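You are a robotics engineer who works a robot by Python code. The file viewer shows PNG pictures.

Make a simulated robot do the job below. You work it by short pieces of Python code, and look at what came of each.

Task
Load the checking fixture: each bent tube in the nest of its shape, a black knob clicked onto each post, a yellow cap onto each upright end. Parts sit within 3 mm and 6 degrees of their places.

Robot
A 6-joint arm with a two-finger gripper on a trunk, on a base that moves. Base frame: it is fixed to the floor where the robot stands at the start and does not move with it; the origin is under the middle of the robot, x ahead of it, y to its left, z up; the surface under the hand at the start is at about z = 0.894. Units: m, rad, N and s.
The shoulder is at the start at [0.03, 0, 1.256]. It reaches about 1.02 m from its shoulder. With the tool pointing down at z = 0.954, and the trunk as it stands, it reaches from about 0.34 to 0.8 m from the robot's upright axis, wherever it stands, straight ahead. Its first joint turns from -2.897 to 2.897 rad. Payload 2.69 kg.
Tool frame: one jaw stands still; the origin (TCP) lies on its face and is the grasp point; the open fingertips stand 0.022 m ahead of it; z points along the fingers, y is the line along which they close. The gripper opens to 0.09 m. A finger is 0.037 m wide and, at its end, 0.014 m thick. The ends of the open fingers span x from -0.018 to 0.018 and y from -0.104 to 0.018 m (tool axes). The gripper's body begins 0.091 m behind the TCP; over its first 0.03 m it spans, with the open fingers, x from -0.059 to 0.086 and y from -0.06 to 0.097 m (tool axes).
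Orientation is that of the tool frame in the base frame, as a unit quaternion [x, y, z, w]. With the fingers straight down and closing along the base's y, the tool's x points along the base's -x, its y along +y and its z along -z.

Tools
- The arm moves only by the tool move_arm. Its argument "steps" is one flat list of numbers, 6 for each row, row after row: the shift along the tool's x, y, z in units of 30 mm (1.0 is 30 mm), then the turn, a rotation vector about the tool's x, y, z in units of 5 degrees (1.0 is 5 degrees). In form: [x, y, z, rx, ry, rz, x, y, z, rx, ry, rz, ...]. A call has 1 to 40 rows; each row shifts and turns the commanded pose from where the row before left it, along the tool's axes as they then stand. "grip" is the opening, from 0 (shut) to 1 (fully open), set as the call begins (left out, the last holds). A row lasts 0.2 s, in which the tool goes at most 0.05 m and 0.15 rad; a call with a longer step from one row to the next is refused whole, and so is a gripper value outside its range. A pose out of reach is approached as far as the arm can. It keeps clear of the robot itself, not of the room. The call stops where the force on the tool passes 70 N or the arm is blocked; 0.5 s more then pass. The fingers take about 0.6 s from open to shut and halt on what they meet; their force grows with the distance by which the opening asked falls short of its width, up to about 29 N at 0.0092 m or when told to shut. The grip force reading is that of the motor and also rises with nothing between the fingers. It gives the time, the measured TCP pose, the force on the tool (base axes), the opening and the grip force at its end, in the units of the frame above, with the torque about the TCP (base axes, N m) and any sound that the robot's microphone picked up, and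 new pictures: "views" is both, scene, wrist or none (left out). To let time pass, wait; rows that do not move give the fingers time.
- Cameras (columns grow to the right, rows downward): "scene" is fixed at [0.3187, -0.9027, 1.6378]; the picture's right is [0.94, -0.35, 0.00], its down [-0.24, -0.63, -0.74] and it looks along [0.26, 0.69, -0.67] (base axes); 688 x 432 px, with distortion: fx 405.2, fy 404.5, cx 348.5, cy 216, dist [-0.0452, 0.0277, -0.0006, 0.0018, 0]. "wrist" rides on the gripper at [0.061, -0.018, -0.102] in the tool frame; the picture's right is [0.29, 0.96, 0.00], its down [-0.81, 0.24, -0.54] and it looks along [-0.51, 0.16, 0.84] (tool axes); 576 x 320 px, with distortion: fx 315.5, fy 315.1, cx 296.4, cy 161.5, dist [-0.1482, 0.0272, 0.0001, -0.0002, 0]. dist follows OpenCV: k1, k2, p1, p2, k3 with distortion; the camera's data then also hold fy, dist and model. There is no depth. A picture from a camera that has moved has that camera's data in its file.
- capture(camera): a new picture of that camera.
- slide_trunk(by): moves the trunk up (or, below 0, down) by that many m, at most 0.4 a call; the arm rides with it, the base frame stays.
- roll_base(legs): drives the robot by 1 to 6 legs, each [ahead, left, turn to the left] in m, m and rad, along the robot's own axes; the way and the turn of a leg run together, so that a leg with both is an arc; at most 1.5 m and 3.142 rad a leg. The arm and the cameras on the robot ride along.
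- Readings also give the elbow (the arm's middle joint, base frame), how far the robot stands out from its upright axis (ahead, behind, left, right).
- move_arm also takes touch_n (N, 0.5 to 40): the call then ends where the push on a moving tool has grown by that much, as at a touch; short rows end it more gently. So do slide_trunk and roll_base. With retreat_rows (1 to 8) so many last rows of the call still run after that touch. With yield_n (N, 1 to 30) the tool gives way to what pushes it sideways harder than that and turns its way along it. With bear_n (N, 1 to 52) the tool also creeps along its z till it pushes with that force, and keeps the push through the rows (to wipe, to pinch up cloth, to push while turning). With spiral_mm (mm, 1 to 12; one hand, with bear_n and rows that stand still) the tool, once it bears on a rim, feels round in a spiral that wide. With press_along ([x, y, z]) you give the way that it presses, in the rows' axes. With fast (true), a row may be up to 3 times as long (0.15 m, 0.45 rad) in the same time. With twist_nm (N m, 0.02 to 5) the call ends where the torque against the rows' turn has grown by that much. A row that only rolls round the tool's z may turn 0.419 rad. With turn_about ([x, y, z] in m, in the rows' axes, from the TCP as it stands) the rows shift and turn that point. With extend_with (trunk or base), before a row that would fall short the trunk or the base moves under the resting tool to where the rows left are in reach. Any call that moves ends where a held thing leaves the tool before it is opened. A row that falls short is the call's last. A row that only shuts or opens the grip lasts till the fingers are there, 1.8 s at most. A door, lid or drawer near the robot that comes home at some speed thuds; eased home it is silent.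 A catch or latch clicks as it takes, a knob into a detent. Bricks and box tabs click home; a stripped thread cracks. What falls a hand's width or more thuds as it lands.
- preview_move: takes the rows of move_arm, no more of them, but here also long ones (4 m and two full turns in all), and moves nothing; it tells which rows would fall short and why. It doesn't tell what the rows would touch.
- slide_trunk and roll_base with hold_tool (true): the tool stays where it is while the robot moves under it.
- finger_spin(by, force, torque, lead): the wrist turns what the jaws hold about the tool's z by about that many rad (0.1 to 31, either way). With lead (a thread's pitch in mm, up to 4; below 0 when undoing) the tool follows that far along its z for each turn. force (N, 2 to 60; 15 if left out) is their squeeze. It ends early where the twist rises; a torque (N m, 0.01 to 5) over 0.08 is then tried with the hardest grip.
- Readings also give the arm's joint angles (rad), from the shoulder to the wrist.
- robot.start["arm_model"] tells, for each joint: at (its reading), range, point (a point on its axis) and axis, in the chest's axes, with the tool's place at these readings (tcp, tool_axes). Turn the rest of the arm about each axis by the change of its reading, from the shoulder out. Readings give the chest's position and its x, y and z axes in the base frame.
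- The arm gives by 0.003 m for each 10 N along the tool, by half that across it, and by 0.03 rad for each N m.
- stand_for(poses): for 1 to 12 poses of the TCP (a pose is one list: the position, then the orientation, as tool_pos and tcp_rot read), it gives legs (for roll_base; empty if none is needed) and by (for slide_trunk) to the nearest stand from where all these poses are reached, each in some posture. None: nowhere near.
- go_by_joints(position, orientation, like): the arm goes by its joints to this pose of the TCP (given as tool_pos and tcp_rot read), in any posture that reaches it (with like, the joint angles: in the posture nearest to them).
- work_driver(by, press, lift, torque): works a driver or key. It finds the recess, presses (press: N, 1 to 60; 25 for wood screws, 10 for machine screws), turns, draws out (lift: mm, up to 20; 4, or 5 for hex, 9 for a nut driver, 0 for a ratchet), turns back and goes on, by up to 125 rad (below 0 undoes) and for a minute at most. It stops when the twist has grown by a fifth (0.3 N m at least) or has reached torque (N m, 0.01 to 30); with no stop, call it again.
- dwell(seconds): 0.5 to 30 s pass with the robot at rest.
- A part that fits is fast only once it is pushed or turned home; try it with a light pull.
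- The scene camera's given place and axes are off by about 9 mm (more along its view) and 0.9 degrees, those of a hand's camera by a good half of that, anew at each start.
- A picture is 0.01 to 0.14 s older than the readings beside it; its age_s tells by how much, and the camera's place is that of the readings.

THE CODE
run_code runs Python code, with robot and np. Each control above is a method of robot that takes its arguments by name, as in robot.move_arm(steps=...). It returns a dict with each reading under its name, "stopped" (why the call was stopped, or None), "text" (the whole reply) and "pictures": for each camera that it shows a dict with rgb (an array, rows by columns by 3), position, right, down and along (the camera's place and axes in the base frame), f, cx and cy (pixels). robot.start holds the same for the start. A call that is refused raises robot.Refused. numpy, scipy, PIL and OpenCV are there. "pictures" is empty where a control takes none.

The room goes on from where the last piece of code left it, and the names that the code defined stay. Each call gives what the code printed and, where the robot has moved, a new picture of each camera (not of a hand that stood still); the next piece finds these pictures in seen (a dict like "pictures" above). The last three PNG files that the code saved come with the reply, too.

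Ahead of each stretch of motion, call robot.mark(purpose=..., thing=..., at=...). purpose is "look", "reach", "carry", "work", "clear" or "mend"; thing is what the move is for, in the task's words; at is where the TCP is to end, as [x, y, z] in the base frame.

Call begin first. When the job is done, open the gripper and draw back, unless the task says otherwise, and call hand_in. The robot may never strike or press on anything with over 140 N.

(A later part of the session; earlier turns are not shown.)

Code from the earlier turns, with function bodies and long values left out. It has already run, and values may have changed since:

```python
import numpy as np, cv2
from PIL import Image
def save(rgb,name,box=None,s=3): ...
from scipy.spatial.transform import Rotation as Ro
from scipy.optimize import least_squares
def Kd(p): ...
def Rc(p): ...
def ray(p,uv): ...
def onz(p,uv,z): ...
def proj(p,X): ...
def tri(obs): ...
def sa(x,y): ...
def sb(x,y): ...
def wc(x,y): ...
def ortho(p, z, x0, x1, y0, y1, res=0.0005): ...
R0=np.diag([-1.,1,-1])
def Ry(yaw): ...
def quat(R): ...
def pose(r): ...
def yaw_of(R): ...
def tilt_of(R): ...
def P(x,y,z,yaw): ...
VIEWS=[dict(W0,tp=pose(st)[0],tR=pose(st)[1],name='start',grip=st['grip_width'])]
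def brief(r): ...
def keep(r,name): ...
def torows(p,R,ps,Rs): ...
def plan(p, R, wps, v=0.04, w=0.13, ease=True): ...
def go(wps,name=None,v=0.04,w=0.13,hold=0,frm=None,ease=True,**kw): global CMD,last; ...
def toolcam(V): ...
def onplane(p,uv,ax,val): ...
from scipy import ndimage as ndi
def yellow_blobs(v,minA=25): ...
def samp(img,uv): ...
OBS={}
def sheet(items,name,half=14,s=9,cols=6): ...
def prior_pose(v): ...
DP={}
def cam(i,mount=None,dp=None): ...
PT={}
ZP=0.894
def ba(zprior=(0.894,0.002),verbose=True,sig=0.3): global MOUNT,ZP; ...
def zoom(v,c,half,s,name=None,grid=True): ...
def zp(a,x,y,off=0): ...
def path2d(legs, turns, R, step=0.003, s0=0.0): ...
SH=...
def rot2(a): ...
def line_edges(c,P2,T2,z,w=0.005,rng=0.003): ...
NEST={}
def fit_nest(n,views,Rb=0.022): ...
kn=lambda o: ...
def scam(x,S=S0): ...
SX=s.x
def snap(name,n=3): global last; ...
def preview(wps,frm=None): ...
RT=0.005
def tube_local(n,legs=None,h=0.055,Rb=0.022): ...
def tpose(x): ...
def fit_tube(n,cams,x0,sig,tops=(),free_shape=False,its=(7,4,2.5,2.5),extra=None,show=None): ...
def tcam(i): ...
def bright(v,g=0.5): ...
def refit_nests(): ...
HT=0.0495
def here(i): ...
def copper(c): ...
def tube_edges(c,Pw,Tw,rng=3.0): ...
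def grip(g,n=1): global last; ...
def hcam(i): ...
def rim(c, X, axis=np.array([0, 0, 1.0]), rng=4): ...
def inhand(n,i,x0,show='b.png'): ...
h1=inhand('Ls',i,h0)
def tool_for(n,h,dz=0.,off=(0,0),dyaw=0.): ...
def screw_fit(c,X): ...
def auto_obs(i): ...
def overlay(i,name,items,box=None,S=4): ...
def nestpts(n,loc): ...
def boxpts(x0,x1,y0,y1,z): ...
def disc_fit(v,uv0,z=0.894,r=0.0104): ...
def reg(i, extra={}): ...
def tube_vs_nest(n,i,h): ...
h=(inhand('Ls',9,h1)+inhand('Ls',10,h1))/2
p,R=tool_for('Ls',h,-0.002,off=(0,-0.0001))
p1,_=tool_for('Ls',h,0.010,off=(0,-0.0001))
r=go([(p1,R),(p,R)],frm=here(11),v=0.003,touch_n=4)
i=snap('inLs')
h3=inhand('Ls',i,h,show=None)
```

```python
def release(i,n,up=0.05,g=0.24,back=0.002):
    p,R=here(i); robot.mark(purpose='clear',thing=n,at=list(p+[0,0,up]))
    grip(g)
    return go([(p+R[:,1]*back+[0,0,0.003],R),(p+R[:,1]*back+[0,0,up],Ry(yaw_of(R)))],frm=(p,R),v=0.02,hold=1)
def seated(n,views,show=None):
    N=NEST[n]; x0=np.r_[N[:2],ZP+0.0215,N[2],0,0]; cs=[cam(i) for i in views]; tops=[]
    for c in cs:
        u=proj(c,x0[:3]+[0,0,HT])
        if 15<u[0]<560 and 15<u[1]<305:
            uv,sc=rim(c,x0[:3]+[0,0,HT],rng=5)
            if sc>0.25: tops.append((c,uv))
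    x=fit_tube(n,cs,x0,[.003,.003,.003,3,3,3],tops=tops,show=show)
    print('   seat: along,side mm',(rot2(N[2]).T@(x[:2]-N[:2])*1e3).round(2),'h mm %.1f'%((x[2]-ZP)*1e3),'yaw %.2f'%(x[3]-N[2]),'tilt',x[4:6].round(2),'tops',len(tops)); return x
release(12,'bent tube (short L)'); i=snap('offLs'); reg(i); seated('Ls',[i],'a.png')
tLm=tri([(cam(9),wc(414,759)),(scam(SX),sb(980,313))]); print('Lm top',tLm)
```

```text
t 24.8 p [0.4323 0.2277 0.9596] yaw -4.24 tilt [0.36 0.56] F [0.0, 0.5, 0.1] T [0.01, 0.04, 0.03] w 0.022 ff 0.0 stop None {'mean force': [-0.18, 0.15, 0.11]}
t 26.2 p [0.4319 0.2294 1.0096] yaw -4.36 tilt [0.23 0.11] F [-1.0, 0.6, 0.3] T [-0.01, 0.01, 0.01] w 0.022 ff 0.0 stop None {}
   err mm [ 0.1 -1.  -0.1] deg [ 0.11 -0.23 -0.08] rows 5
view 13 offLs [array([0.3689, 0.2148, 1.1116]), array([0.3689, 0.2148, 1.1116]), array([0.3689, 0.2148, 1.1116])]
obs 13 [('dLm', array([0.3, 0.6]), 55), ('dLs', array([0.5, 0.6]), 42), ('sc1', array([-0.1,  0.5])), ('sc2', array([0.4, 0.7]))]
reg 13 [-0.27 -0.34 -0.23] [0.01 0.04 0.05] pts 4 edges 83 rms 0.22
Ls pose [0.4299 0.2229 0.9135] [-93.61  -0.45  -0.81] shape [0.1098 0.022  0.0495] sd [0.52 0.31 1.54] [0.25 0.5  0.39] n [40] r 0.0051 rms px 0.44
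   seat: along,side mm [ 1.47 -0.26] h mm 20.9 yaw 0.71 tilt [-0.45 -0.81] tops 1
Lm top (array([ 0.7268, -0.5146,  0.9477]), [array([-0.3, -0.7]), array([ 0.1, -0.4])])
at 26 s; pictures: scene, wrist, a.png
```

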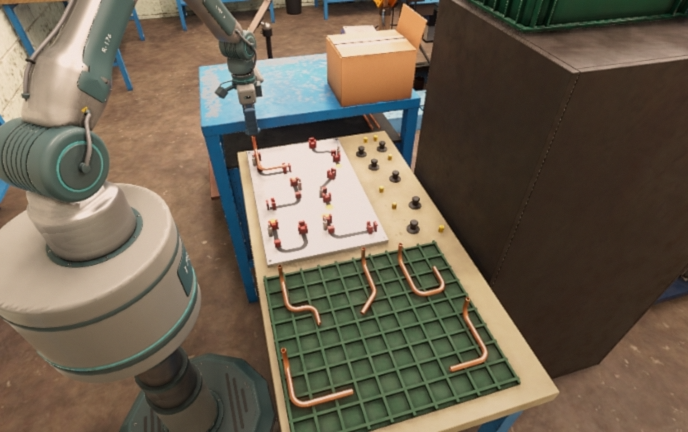

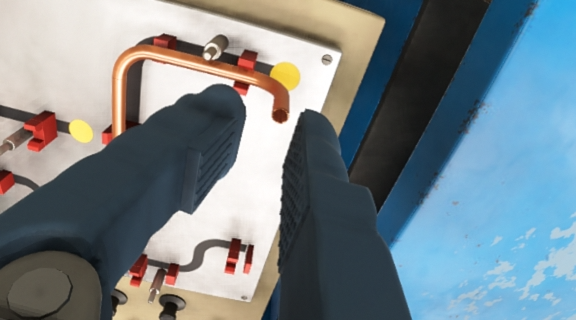

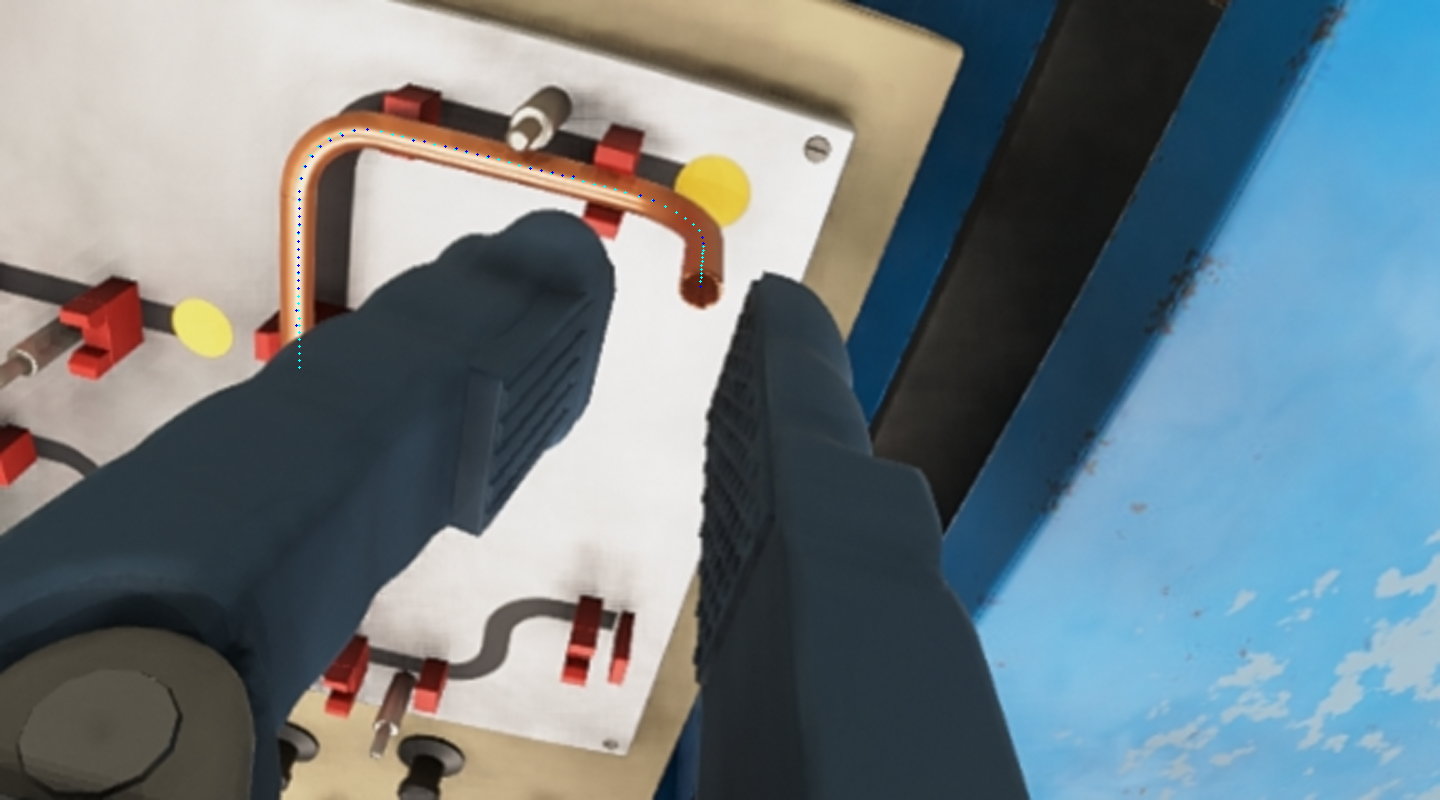

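```python
ZT=0.8952
def hover_tube(n,xy,label,frm,via=None,yaw=-3.5):
    g=np.array([xy[0],xy[1]+0.008,0.988]); robot.mark(purpose='reach',thing=label,at=[xy[0],xy[1]+0.0056,0.941])
    p0=frm[0]; mid=g+(p0-g)*min(1,0.08/np.linalg.norm(p0-g)); mid[2]=1.008
    go((via or [])+[(mid,Ry(yaw)),(g,Ry(yaw))],frm=frm,v=0.047,hold=1,grip=0.27); i=snap('hov'+n)
    return i,measure_tube(n,i,xy,yaw)
def measure_tube(n,i,xy,yaw=-3.5):
    c=cam(i); uv,sc=rim(c,np.r_[xy,ZT+HT],rng=12); X=onz(c,uv,ZT+HT); print('rim',uv.round(1),'%.2f'%sc,X)
    return fit_tube(n,[c],[X[0],X[1],ZT,yaw-90,0,0],[.005,.005,.0007,5,.3,.3],tops=[(c,uv)],show='a.png',its=(12,7,4,2.5,2.5))
i,xT=hover_tube('Lm',(0.729,-0.516),'bent tube (mirrored L)',here(13))
```

```text
t 30.5 p [ 0.7297 -0.5092  0.9862] yaw -3.78 tilt [-0.34  0.24] F [-0.4, -0.2, -0.5] T [0.02, -0.02, -0.02] w 0.0243 ff 0.0 stop None {}
   err mm [ 0.7 -1.2 -1.8] deg [ 0.24  0.34 -0.28] rows 19
view 14 hovLm [array([ 0.6683, -0.5248,  1.0902]), array([ 0.6683, -0.5248,  1.0902]), array([ 0.6683, -0.5248,  1.0902])]
rim [265.1 122.5] 0.29 [ 0.7322 -0.5221  0.9447]
Lm pose [ 0.7327 -0.5185  0.8953] [-92.45   4.09   0.26] shape [0.1096 0.022  0.0495] sd [0.29 0.19 0.68] [0.21 0.24 0.25] n [39] r 0.0052 rms px 0.67
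at 31 s; pictures: scene, wrist, a.png
```

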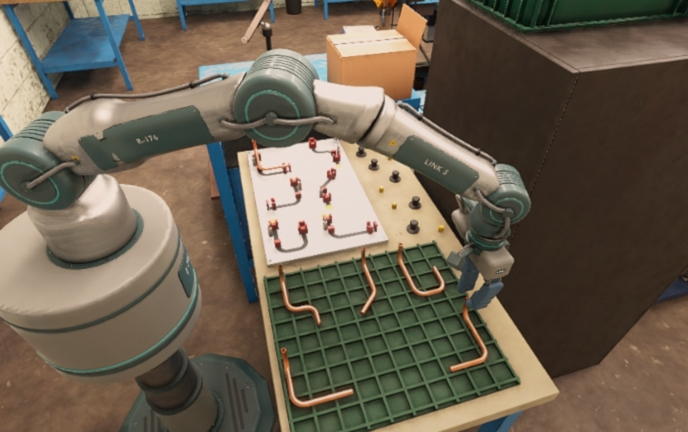

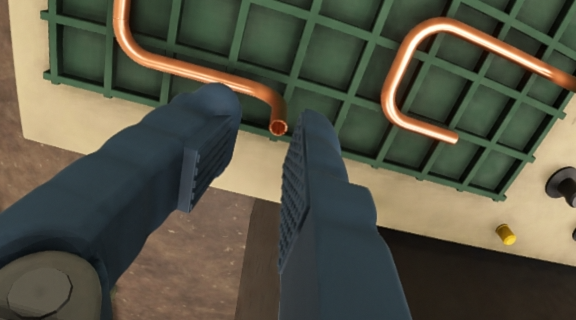

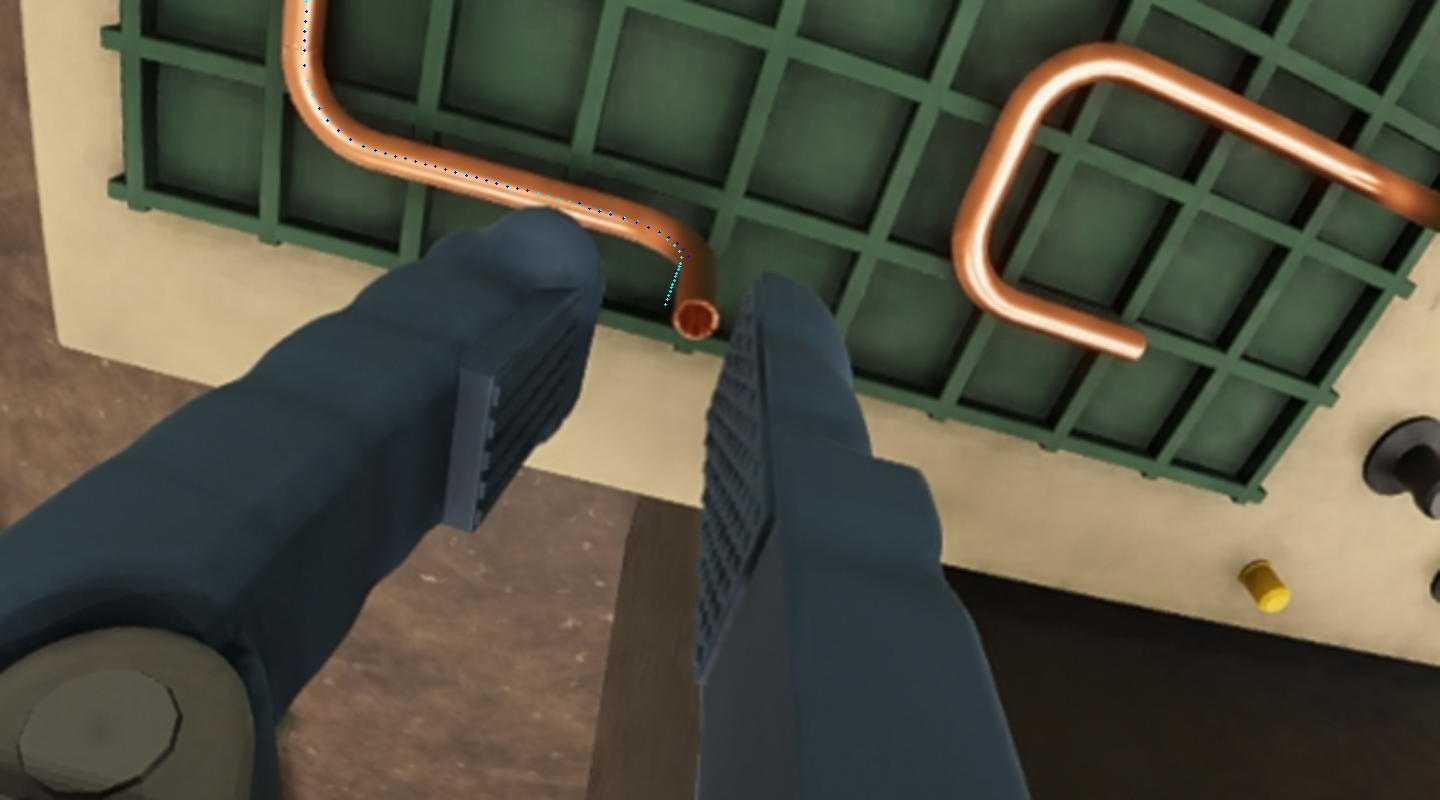

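```python
def rim(c,X,axis=np.array([0,0,1.]),rng=4):
    a=c['rgb'].astype(float); G=ndi.gaussian_filter(a[...,0]*0.4+a[...,1]*0.6,0.5)
    Rd=np.clip((a[...,0]-2*a[...,1])/(a[...,0]+15),0,1)
    e1=np.cross(axis,[1,0,0]);e1/=np.linalg.norm(e1);e2=np.cross(axis,e1); th=np.linspace(0,2*np.pi,48,endpoint=False)
    ring=lambda r:proj(c,X+r*(np.outer(np.cos(th),e1)+np.outer(np.sin(th),e2)))
    A,B,I=ring(0.0046),ring(0.0032),np.r_[ring(0.001),ring(0.0022),ring(0.0032)]; u0=proj(c,X); best=np.zeros(2)
    for k,(st_,rg) in enumerate(((0.5,rng),(0.25,1.25),(0.1,0.3))):
        g=np.arange(-rg,rg+1e-6,st_); D=np.stack(np.meshgrid(g,g),-1).reshape(-1,2)+best
        sc=np.log(samp(G,A[None]+D[:,None])+5).mean(1)-np.log(samp(G,B[None]+D[:,None])+5).mean(1)
        if k==0: sc=0.4*sc+2*samp(Rd,I[None]+D[:,None]).mean(1)
        best=D[np.argmax(sc)]
    return u0+best,sc.max()
xT=measure_tube('Lm',14,(0.729,-0.516))
h1=inhand('Ls',9,h1,show=None)
```

```text
rim [277.6 127.3] 0.24 [ 0.7336 -0.5151  0.9447]
Lm pose [ 0.7336 -0.5153  0.8952] [-94.46  -0.15   0.02] shape [0.1096 0.022  0.0495] sd [0.22 0.15 0.57] [0.16 0.21 0.19] n [40] r 0.0051 rms px 0.22
Ls pose [-0.0007 -0.0048 -0.045 ] [-89.83  -0.98  -0.36] shape [0.1098 0.022  0.0495] sd [0.32 0.15 0.63] [0.16 0.26 0.27] n [45] r 0.0048 rms px 0.25
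   rim [278.9 168. ] 0.41 pinch pt [-0.0006 -0.0044 -0.02  ] top [-0.0004 -0.004   0.0044]
at 31 s; pictures: a.png
```

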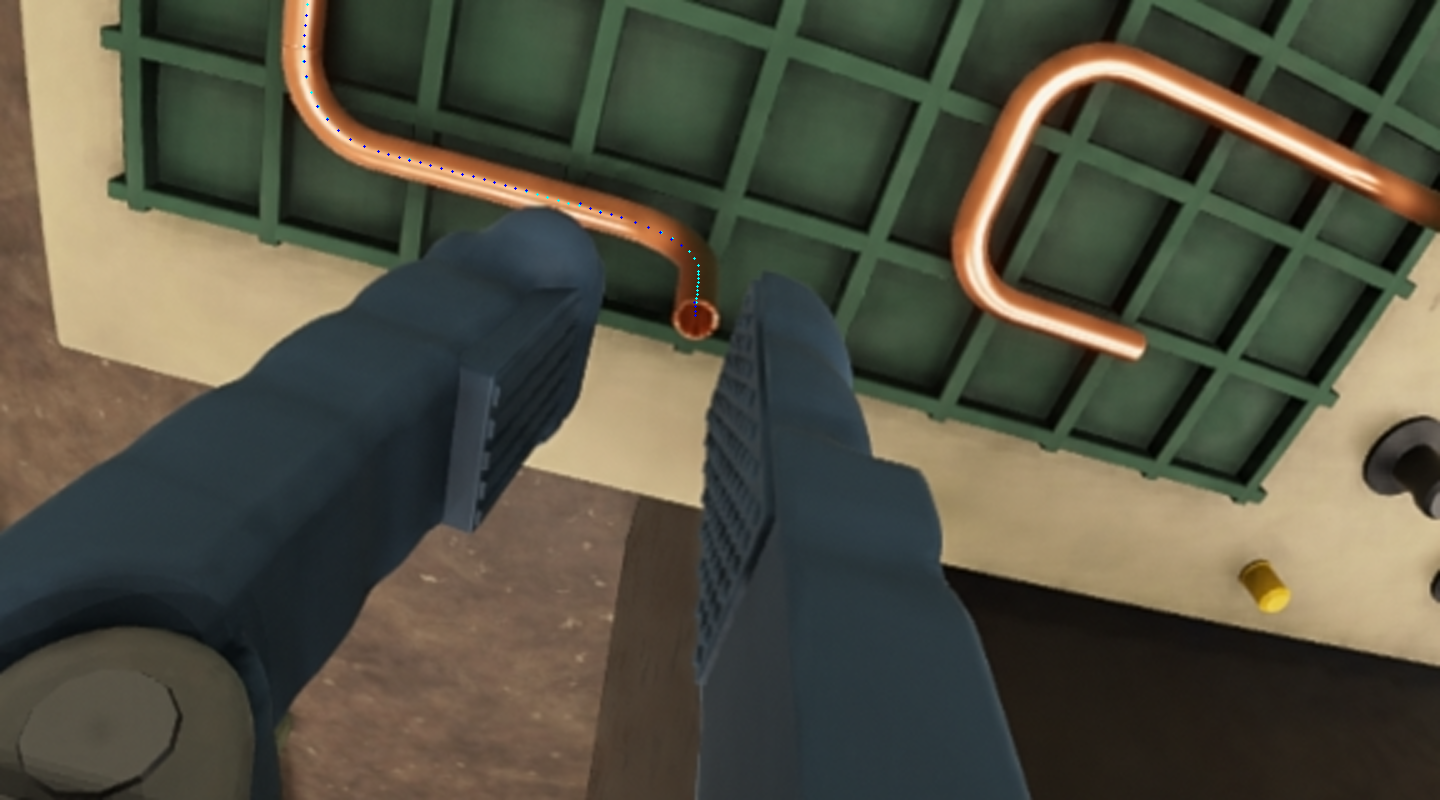

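```python
def pick_tube(n,i,xT,xoff=0.):
    R=Ry(xT[3]+90); g=np.r_[xT[:2],xT[2]+0.0455]+R[:,1]*0.0056-R[:,0]*xoff
    go([(g+R[:,1]*0.0028+[0,0,0.025],R),(g+R[:,1]*0.002+[0,0,0.008],R),(g,R)],frm=here(i),v=0.012,hold=1); j=snap('at'+n)
    c=cam(j); uv,sc=rim(c,xT[:3]+[0,0,HT],rng=8)
    x=fit_tube(n,[c],xT[:6],[.003,.003,.0008,2,.3,.3],tops=[(c,uv)]); p,R_=here(j); t=R0@R_.T@(x[:3]-p); print('tube in hand frame',t)
    assert abs(t[0]+xoff)<0.004 and -0.0085<t[1]<-0.004 and abs(t[2]+0.0455)<0.004
    grip(0.0); k=snap('gr'+n)
    h=inhand(n,k,np.array([t[0],-0.0048,t[2],-90,-0.8,0])); return k,h
k,h=pick_tube('Lm',14,xT)
```

```text
t 32.8 p [ 0.7327 -0.5062  0.9418] yaw -3.78 tilt [ 0.11 -0.  ] F [0.6, 0.6, 0.2] T [0.04, 0.03, -0.04] w 0.0243 ff 0.1 stop None {}
   err mm [-1.3  3.6  1.1] deg [-0.   -0.11  0.67] rows 6
view 15 atLm [array([ 0.6712, -0.5211,  1.0442]), array([ 0.6712, -0.5211,  1.0442]), array([ 0.6712, -0.5211,  1.0442])]
Lm pose [ 0.7335 -0.5154  0.8959] [-94.57  -0.27  -0.13] shape [0.1096 0.022  0.0495] sd [0.34 0.19 0.67] [0.21 0.25 0.26] n [23] r 0.0049 rms px 0.17
tube in hand frame [ 0.001  -0.0087 -0.0458]
Traceback (most recent call last):
  File "code32", line 10, in <module>
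    k,h=pick_tube('Lm',14,xT)
        ~~~~~~~~~^^^^^^^^^^^^
  File "code32", line 7, in pick_tube
    assert abs(t[0]+xoff)<0.004 and -0.0085<t[1]<-0.004 and abs(t[2]+0.0455)<0.004
           ^^^^^^^^^^^^^^^^^^^^^^^^^^^^^^^^^^^^^^^^^^^^^^^^^^^^^^^^^^^^^^^^^^^^^^^
AssertionError
at 33 s; pictures: scene, wrist
```

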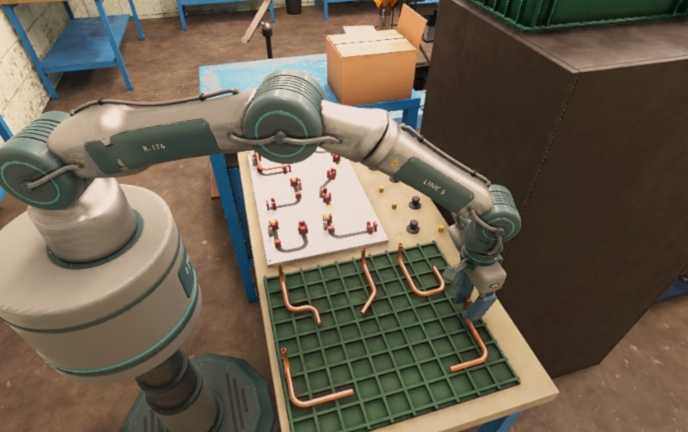

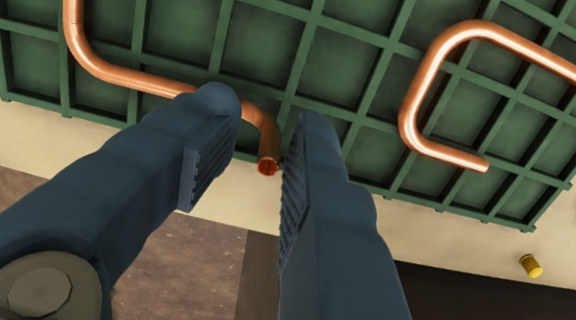

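```python
def close_on(n,j,t):
    p,R=here(j); d=min(0,t[1]+0.0056)
    if d<-0.001: go([(p+R[:,1]*d,R)],frm=(p,R),hold=4,grip=0.0)
    else: grip(0.0)
    k=snap('gr'+n)
    return k,inhand(n,k,np.array([t[0],-0.0048,t[2],-90,-0.8,0]))
def pick_tube(n,i,xT,xoff=0.):
    R=Ry(xT[3]+90); g=np.r_[xT[:2],xT[2]+0.0455]+R[:,1]*0.0056-R[:,0]*xoff
    go([(g+R[:,1]*0.0028+[0,0,0.025],R),(g+R[:,1]*0.002+[0,0,0.008],R),(g,R)],frm=here(i),v=0.012,hold=1); j=snap('at'+n)
    c=cam(j); uv,sc=rim(c,xT[:3]+[0,0,HT],rng=8)
    x=fit_tube(n,[c],xT[:6],[.003,.003,.0008,2,.3,.3],tops=[(c,uv)]); p,R_=here(j); t=R0@R_.T@(x[:3]-p); print('tube in hand frame',t)
    assert abs(t[0]-xoff*-1)<0.004 and -0.011<t[1]<-0.004 and abs(t[2]+0.0455)<0.004
    return close_on(n,j,t)
k,h=close_on('Lm',15,np.array([0.001,-0.0087,-0.0458]))
```

```text
t 33.9 p [ 0.7327 -0.5096  0.9414] yaw -4.36 tilt [ 0.11 -0.  ] F [0.2, 0.0, 0.1] T [0.02, -0.01, -0.02] w 0.008 ff 28.5 stop None {'mean force': [0.08, -0.34, -0.15]}
   err mm [-0.1  0.  -0.3] deg [ 0.07  0.02 -0.55] rows 5
view 16 grLm [array([ 0.6712, -0.5243,  1.0433]), array([ 0.6712, -0.5243,  1.0433]), array([ 0.6712, -0.5243,  1.0433])]
Lm pose [ 0.0007 -0.0048 -0.0459] [-90.    -1.15   0.3 ] shape [0.1096 0.022  0.0495] sd [0.39 0.17 0.66] [0.3  0.28 0.38] n [29] r 0.0050 rms px 0.14
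   rim [278.9 168.5] 0.57 pinch pt [ 0.0006 -0.0043 -0.0209] top [ 0.0004 -0.0038  0.0036]
at 34 s; pictures: scene, wrist, b.png
```

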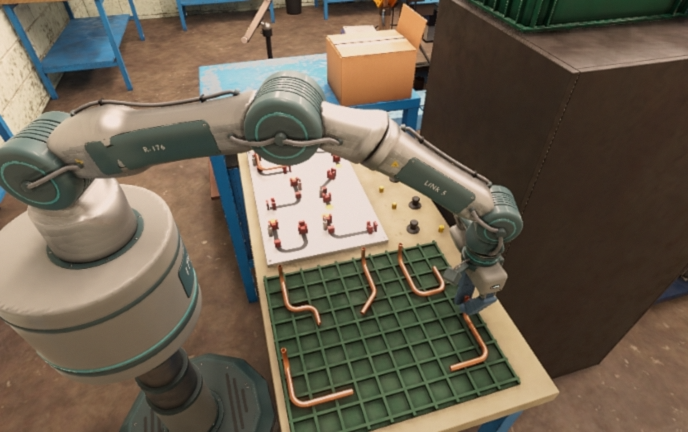

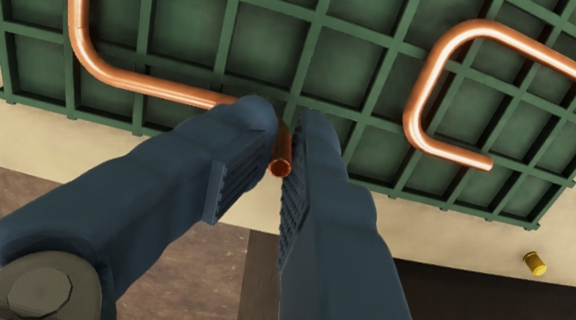

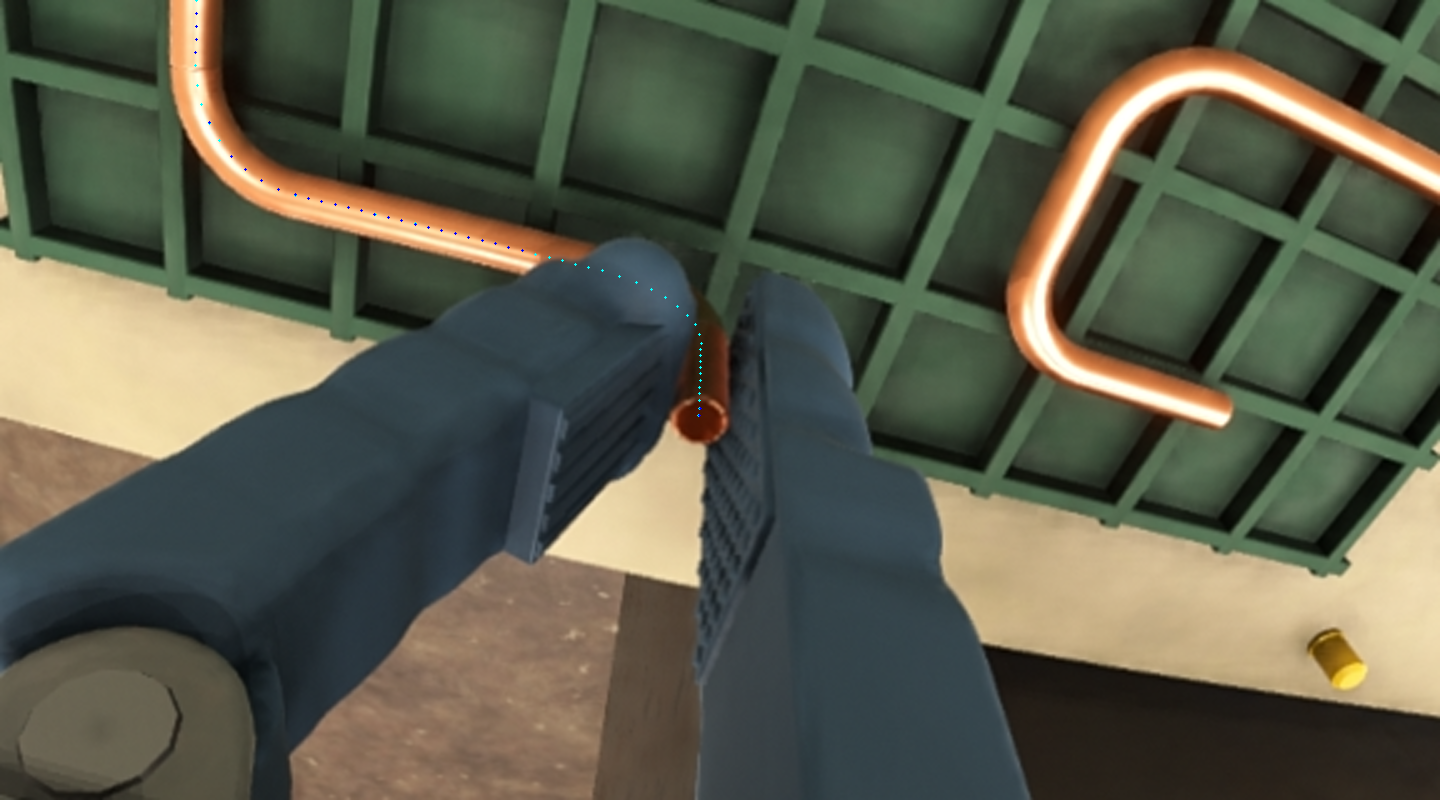

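```python
def carry_tube(n,k,h,label,zc=1.018,via=None,dz=0.028):
    p0,R_=here(k); p,R=tool_for(n,h,dz); robot.mark(purpose='carry',thing=label,at=list(tool_for(n,h,0)[0]))
    u=(p-p0)[:2]; u/=np.linalg.norm(u)
    w=[(p0+[0,0,0.045],R_),(np.r_[p0[:2]+u*0.03,zc],R_)]+(via or [])+[(np.r_[p[:2]-u*0.035,zc],R),(p,R)]
    go(w,frm=(p0,R_),v=0.045,hold=1); i=snap('ov'+n); reg(i); h2=inhand(n,i,h); tube_vs_nest(n,i,h2); return i,h2
i,h2=carry_tube('Lm',k,h,'bent tube (mirrored L)')
```

```text
t 38.6 p [0.5047 0.0655 0.986 ] yaw -3.90 tilt [-0.19  1.04] F [0.2, -0.6, -0.2] T [0.05, -0.01, 0.05] w 0.008 ff 28.6 stop None {}
   err mm [-3.5 -1.3 -1.6] deg [-0.13 -0.03  0.3 ] rows 18
view 17 ovLm [array([0.4448, 0.0495, 1.0874]), array([0.4448, 0.0495, 1.0874]), array([0.4448, 0.0495, 1.0874])]
obs 17 [('dJ', array([-1.9, -0.8]), 43), ('dLl', array([-1.4, -0.6]), 58), ('dLm', array([-1.5, -0.6]), 50), ('dS', array([-1.7, -0.4]), 53)]
reg 17 [0.21 1.15 0.03] [ 0.03 -0.01  0.06] pts 4 edges 48 rms 0.33
Lm pose [ 0.0005 -0.0047 -0.0459] [-90.29  -0.5   -0.02] shape [0.1096 0.022  0.0495] sd [1.26 1.59 0.66] [1.98 1.86 1.6 ] n [2] r 0.0049 rms px 0.17
   rim [277.9 168.4] 0.72 pinch pt [ 0.0005 -0.0044 -0.0209] top [ 0.0005 -0.0042  0.0036]
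tube vs nest: along,side mm [ 0.27 -2.6 ] dz mm 25.8 yaw -0.01 pitch,roll [ 0.56 -0.29]
at 39 s; pictures: scene, wrist, b.png
```

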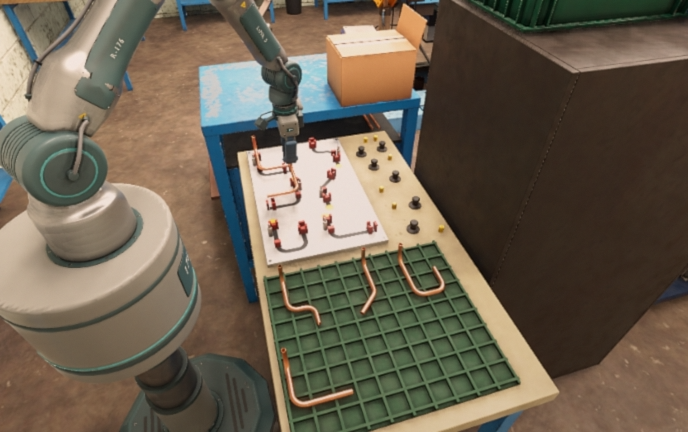

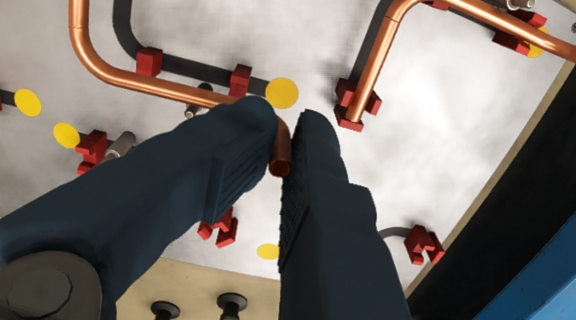

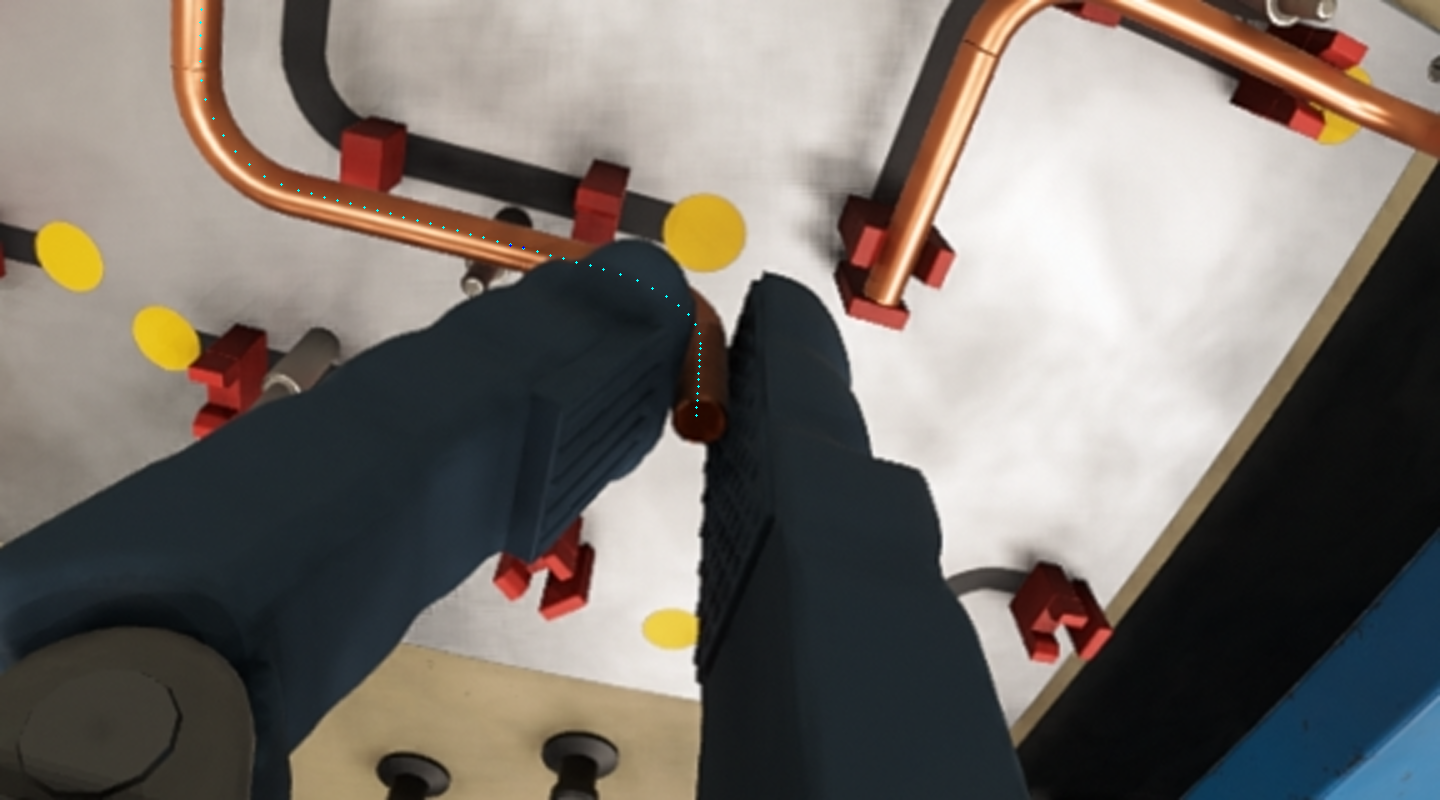

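```python
def tube_edges(c,Pw,Tw,rng=3.0):
    a=c['rgb'].astype(float); out=[]; Hh,Ww=a.shape[:2]
    D=Pw-c['position']; N=np.cross(Tw,D); N/=np.linalg.norm(N,axis=1,keepdims=True)
    U0=proj(c,Pw);U1=proj(c,Pw+RT*N);UT=proj(c,Pw+1e-4*Tw)-U0
    for k in range(len(Pw)):
        if D[k]@c['along']<0.03: continue
        tt=UT[k]/np.linalg.norm(UT[k]); nn=np.array([-tt[1],tt[0]]); w=(U1[k]-U0[k])@nn
        if w<0: nn=-nn;w=-w
        ds=np.arange(-w-rng-3,w+rng+3,0.25); uv=U0[k]+ds[:,None]*nn
        if uv[:,0].min()<1 or uv[:,0].max()>Ww-2 or uv[:,1].min()<1 or uv[:,1].max()>Hh-2: continue
        col=np.stack([samp(a[...,j],uv) for j in range(3)],1)
        idx=np.nonzero(copper(col))[0]
        if len(idx)<max(8,3*w): continue
        i0,i1=idx[0],idx[-1]
        if i0<8 or i1>len(ds)-9 or abs((i1-i0)*.25-2*w)>max(3.0,0.35*w): continue
        e=[]
        for ie,sg in((i0,-1),(i1,1)):
            lo,hi=ie-sg*9,ie+sg*8
            if not(0<=lo<len(ds)): break
            seg=(col[np.arange(lo,hi+sg,sg)]/255)**1.5; ci,co=seg[:2].mean(0),seg[-2:].mean(0)
            raw=col[hi]
            if raw[0]>raw[1]*1.25+8: break      # red or copper behind it
            dv=ci-co; dv=dv-0.8*dv.mean(); q=seg@dv; fi,bo=ci@dv,co@dv
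            if np.linalg.norm(dv)<0.015: break
            f=np.clip((q-bo)/(fi-bo),0,1); e.append(ds[lo]+sg*(f.sum()-.5)*.25)
        if len(e)<2 or abs((e[1]-e[0])-2*w)>max(1.8,0.2*w): continue
        out.append((k,U0[k]+nn*(e[0]+e[1])/2,nn,(e[1]-e[0])/(2*w)*RT))
    return out
h=inhand('Lm',16,h,show=None); h2=inhand('Lm',17,h); tube_vs_nest('Lm',17,h2)
x=seated('Ls',[13,17])
```

```text
Lm pose [ 0.0006 -0.0047 -0.0459] [-89.91  -1.1    0.2 ] shape [0.1096 0.022  0.0495] sd [0.37 0.17 0.63] [0.3  0.27 0.38] n [29] r 0.0048 rms px 0.15
   rim [278.9 168.5] 0.56 pinch pt [ 0.0005 -0.0043 -0.0209] top [ 0.0004 -0.0038  0.0036]
Lm pose [ 0.0005 -0.0049 -0.0459] [-89.8   -0.79   0.08] shape [0.1096 0.022  0.0495] sd [0.42 0.17 0.63] [0.35 0.27 0.46] n [23] r 0.0047 rms px 0.06
   rim [277.9 168.4] 0.72 pinch pt [ 0.0005 -0.0046 -0.0209] top [ 0.0005 -0.0042  0.0036]
tube vs nest: along,side mm [ 0.52 -2.55] dz mm 25.9 yaw 0.49 pitch,roll [ 0.27 -0.18]
Ls pose [0.4294 0.2231 0.9146] [-93.41  -0.25  -0.81] shape [0.1098 0.022  0.0495] sd [0.17 0.11 0.36] [0.17 0.23 0.28] n [43, 21] r 0.0050 rms px 0.27
   seat: along,side mm [ 1.34 -0.71] h mm 22.0 yaw 0.91 tilt [-0.25 -0.81] tops 1
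at 39 s; pictures: b.png
```

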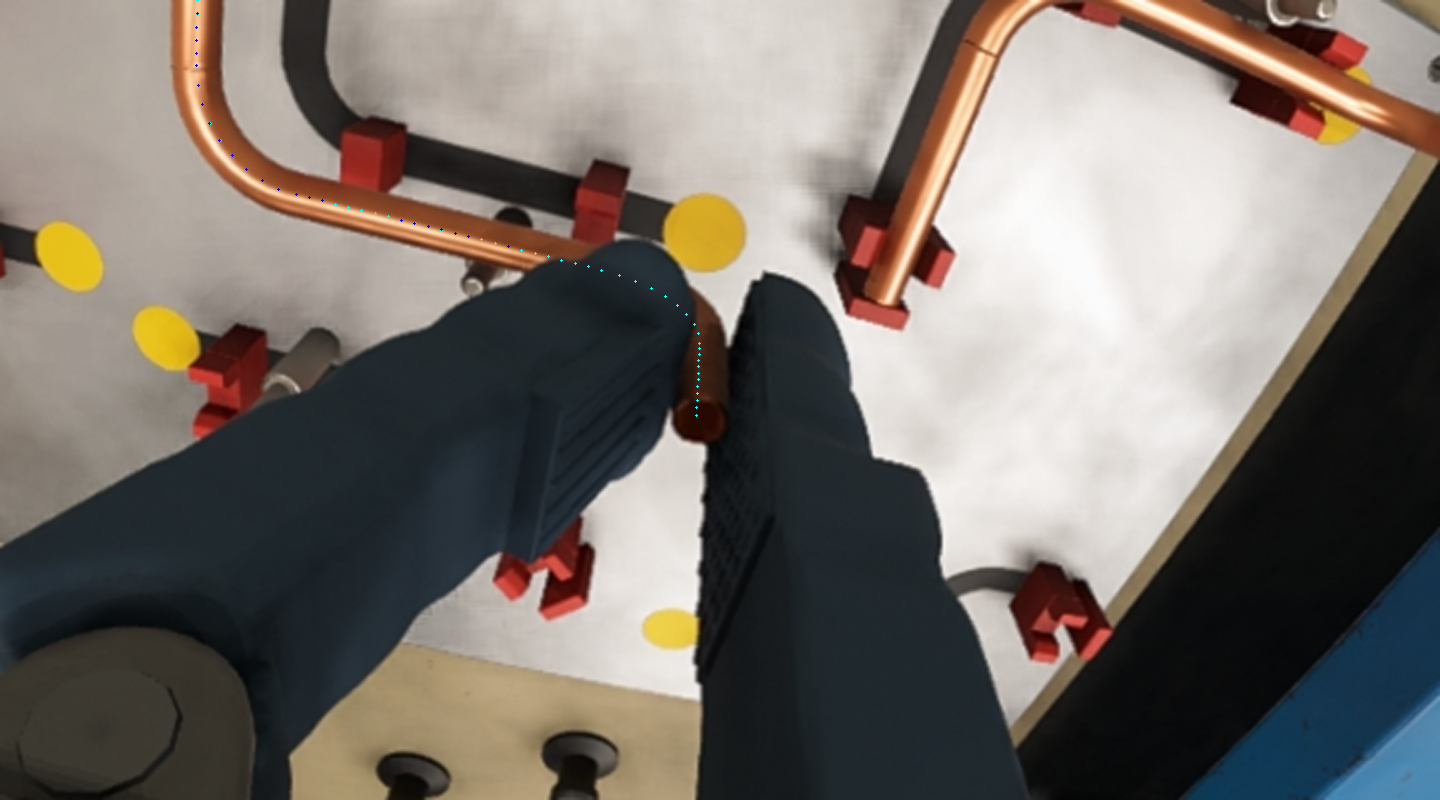

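```python
def lower_tube(n,i,h,off):
    p,R=tool_for(n,h,0.0145,off=off)
    go([(p+[0,0,0.005],R),(p,R)],frm=here(i),v=0.008,hold=1); j=snap('near'+n); reg(j); tube_vs_nest(n,j,h)
    p,R=tool_for(n,h,-0.002,off=off); p1,_=tool_for(n,h,0.011,off=off)
    r=go([(p1,R),(p,R)],frm=here(j),v=0.003,touch_n=4); k=snap('in'+n); reg(k); h3=inhand(n,k,h,show=None); tube_vs_nest(n,k,h3)
    save(VIEWS[k]['rgb'],'a.png',(0,0,400,222),3.6); return k
k=lower_tube('Lm',17,(h+h2)/2,(-0.0005,0.0002))
```

```text
t 39.4 p [0.5088 0.0661 0.9743] yaw -4.47 tilt [0.27 1.02] F [-0.7, -0.2, -0.8] T [0.03, 0.0, 0.02] w 0.008 ff 28.8 stop None {}
   err mm [ 0.3 -1.4  0.3] deg [ 0.07 -0.34 -0.13] rows 3
view 18 nearLm [array([0.4467, 0.0525, 1.0778]), array([0.4467, 0.0525, 1.0778]), array([0.4467, 0.0525, 1.0778])]
obs 18 [('dJ', array([-1.1, -0.3]), 40), ('dLl', array([-0.6,  0. ]), 59), ('dLm', array([-0.6,  0.1]), 49), ('dS', array([-1. ,  0.1]), 51)]
reg 18 [-0.17  0.57 -0.11] [ 0.   -0.01  0.06] pts 4 edges 46 rms 0.37
tube vs nest: along,side mm [-0.56  0.72] dz mm 15.3 yaw -0.07 pitch,roll [0.02 0.28]
t 41.4 p [0.5096 0.0684 0.9617] yaw -4.47 tilt [-0.42  1.05] F [-0.6, 0.2, 1.0] T [-0.07, 0.07, 0.03] w 0.008 ff 28.7 stop stopped in row 7: the force on the tool changed by as much as was asked; the commanded pose now lies on the row's line, as far along as the tool got {}
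   err mm [1.1 0.9 4.2] deg [ 0.1   0.35 -0.13] rows 7
view 19 inLm [array([0.4481, 0.0515, 1.0633]), array([0.4481, 0.0515, 1.0633]), array([0.4481, 0.0515, 1.0633])]
obs 19 [('dJ', array([0.1, 0.4]), 41), ('dLl', array([0.9, 1. ]), 40), ('dLm', array([0.2, 1.3]), 42), ('dS', array([-0.6,  0.6]), 52)]
reg 19 [-0.87 -0.12  0.11] [-0.03  0.02  0.09] pts 4 edges 19 rms 0.61
Lm pose [ 0.0004 -0.005  -0.0459] [-89.82  -0.95  -0.08] shape [0.1096 0.022  0.0495] sd [0.46 0.19 0.63] [0.44 0.29 0.52] n [21] r 0.0047 rms px 0.14
   rim [278.1 168.3] 0.72 pinch pt [ 0.0004 -0.0046 -0.0209] top [ 0.0005 -0.0042  0.0036]
tube vs nest: along,side mm [-0.33 -0.06] dz mm 1.6 yaw 0.01 pitch,roll [-0.04 -0.55]
at 41 s; pictures: scene, wrist, a.png
```

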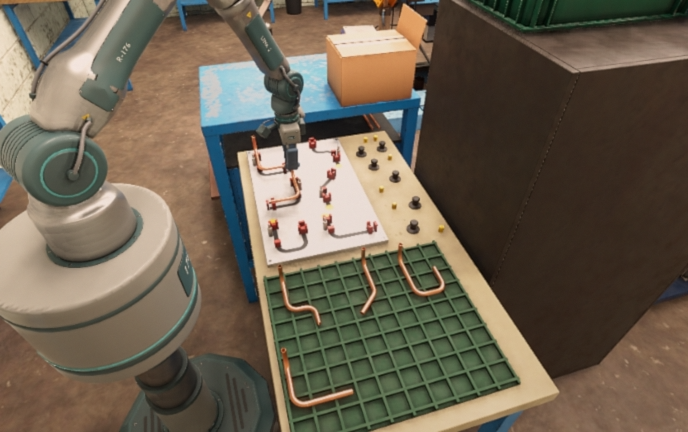

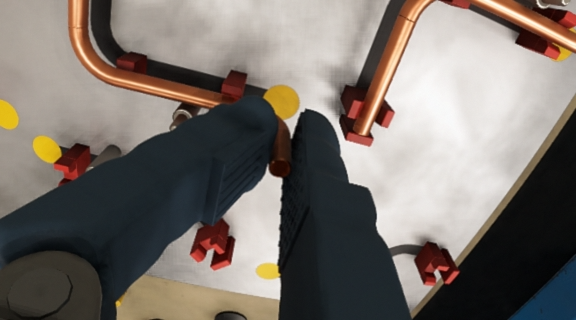

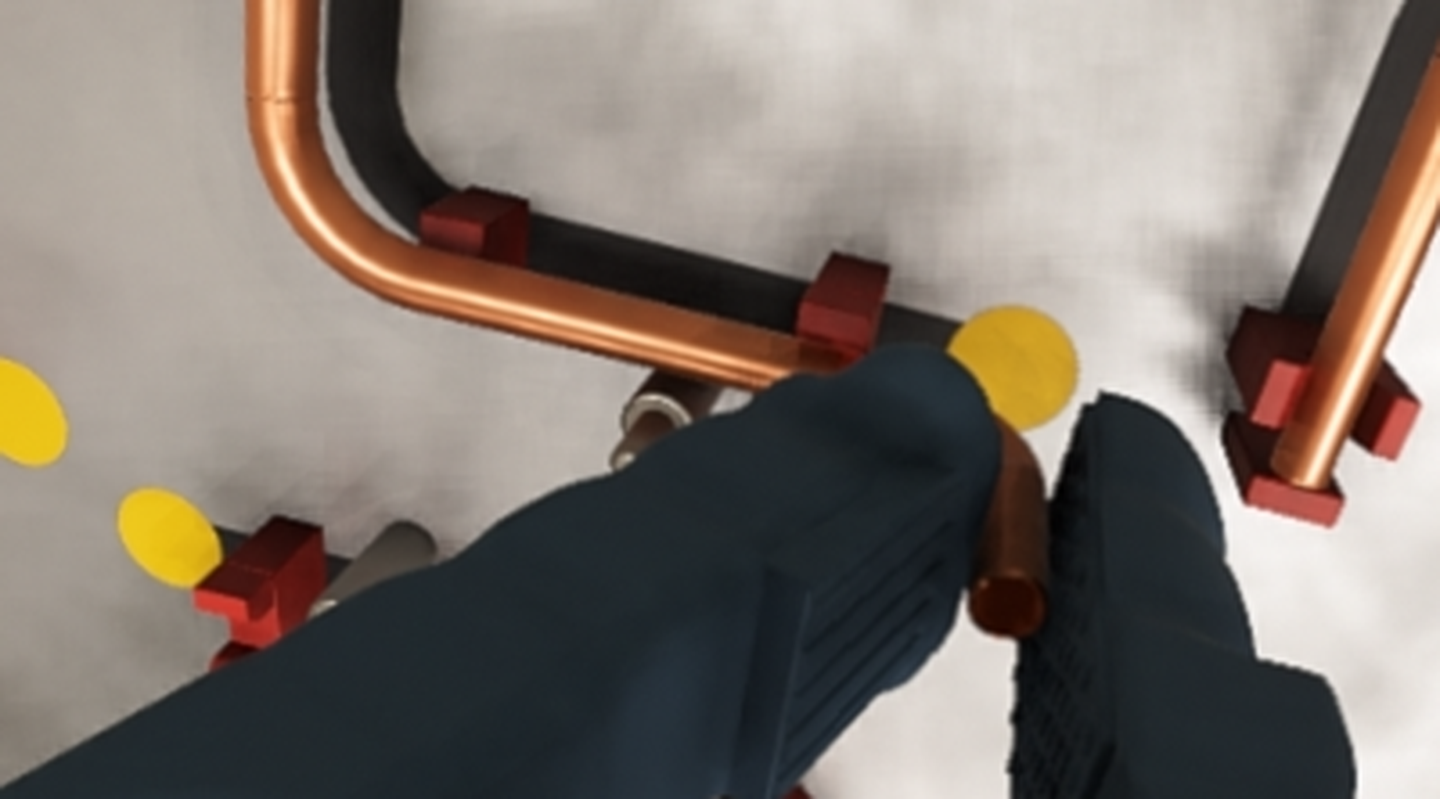

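```python
release(k,'bent tube (mirrored L)'); i=snap('offLm'); reg(i); seated('Lm',[i],'c.png')
i,xT=hover_tube('U',PT['tU'][:2],'bent tube (U)',here(i))
```

```text
t 42.2 p [0.5075 0.0666 0.9592] yaw -4.47 tilt [-0.42  0.93] F [-0.6, 0.0, -0.1] T [0.0, -0.03, 0.0] w 0.022 ff 0.1 stop None {'mean force': [-0.12, -0.1, 0.12]}
t 43.4 p [0.5081 0.0685 1.0108] yaw -4.47 tilt [ 0.34 -0.01] F [0.0, 0.2, -0.3] T [0.02, 0.01, 0.03] w 0.022 ff 0.0 stop None {}
   err mm [-0.7 -1.  -0.4] deg [-0.01 -0.34 -0.1 ] rows 5
view 20 offLm [array([0.4466, 0.0544, 1.1134]), array([0.4466, 0.0544, 1.1134]), array([0.4466, 0.0544, 1.1134])]
obs 20 [('dJ', array([-0.6,  0.2]), 50), ('dLl', array([-0.3,  0.4]), 59), ('dLm', array([-0.4,  0.5]), 42), ('dS', array([-0.9,  0.2]), 51), ('sc2', array([-0.5,  0.4]))]
reg 20 [-0.37  0.34 -0.09] [ 0.   -0.    0.02] pts 5 edges 29 rms 0.40
Lm pose [0.509  0.062  0.9139] [-94.87  -0.51  -0.86] shape [0.1096 0.022  0.0495] sd [0.37 0.23 1.27] [0.27 0.4  0.44] n [33] r 0.0049 rms px 0.14
   seat: along,side mm [0.89 0.71] h mm 21.3 yaw -0.67 tilt [-0.51 -0.86] tops 1
t 47.0 p [ 0.6712 -0.3187  0.9877] yaw -3.32 tilt [-0.11  0.23] F [0.0, 0.6, -0.2] T [-0.04, -0.03, 0.0] w 0.0239 ff 0.1 stop None {}
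   err mm [ 1.3  1.  -0.3] deg [0.23 0.11 0.18] rows 12
view 21 hovU [array([ 0.6097, -0.3324,  1.0891]), array([ 0.6097, -0.3324,  1.0891]), array([ 0.6097, -0.3324,  1.0891])]
rim [261.1 103.5] 0.42 [ 0.6641 -0.3343  0.9447]
numpy/_core/fromnumeric.py:3860: RuntimeWarning: Mean of empty slice.
  return _methods._mean(a, axis=axis, dtype=dtype,
numpy/_core/_methods.py:144: RuntimeWarning: invalid value encountered in scalar divide
  ret = ret.dtype.type(ret / rcount)
numpy/_core/_methods.py:222: RuntimeWarning: Degrees of freedom <= 0 for slice
  ret = _var(a, axis=axis, dtype=dtype, out=out, ddof=ddof,
numpy/_core/_methods.py:180: RuntimeWarning: invalid value encountered in divide
  arrmean = um.true_divide(arrmean, div, out=arrmean,
numpy/_core/_methods.py:214: RuntimeWarning: invalid value encountered in scalar divide
  ret = ret.dtype.type(ret / rcount)
U pose [ 0.6641 -0.3343  0.8952] [-93.5   0.    0. ] shape [0.115  0.0698 0.022  0.0495] sd [0.4  0.28 0.7 ] [5.  0.3 0.3] n [0] r nan rms px nan
at 47 s; pictures: scene, wrist, c.png, a.png
```

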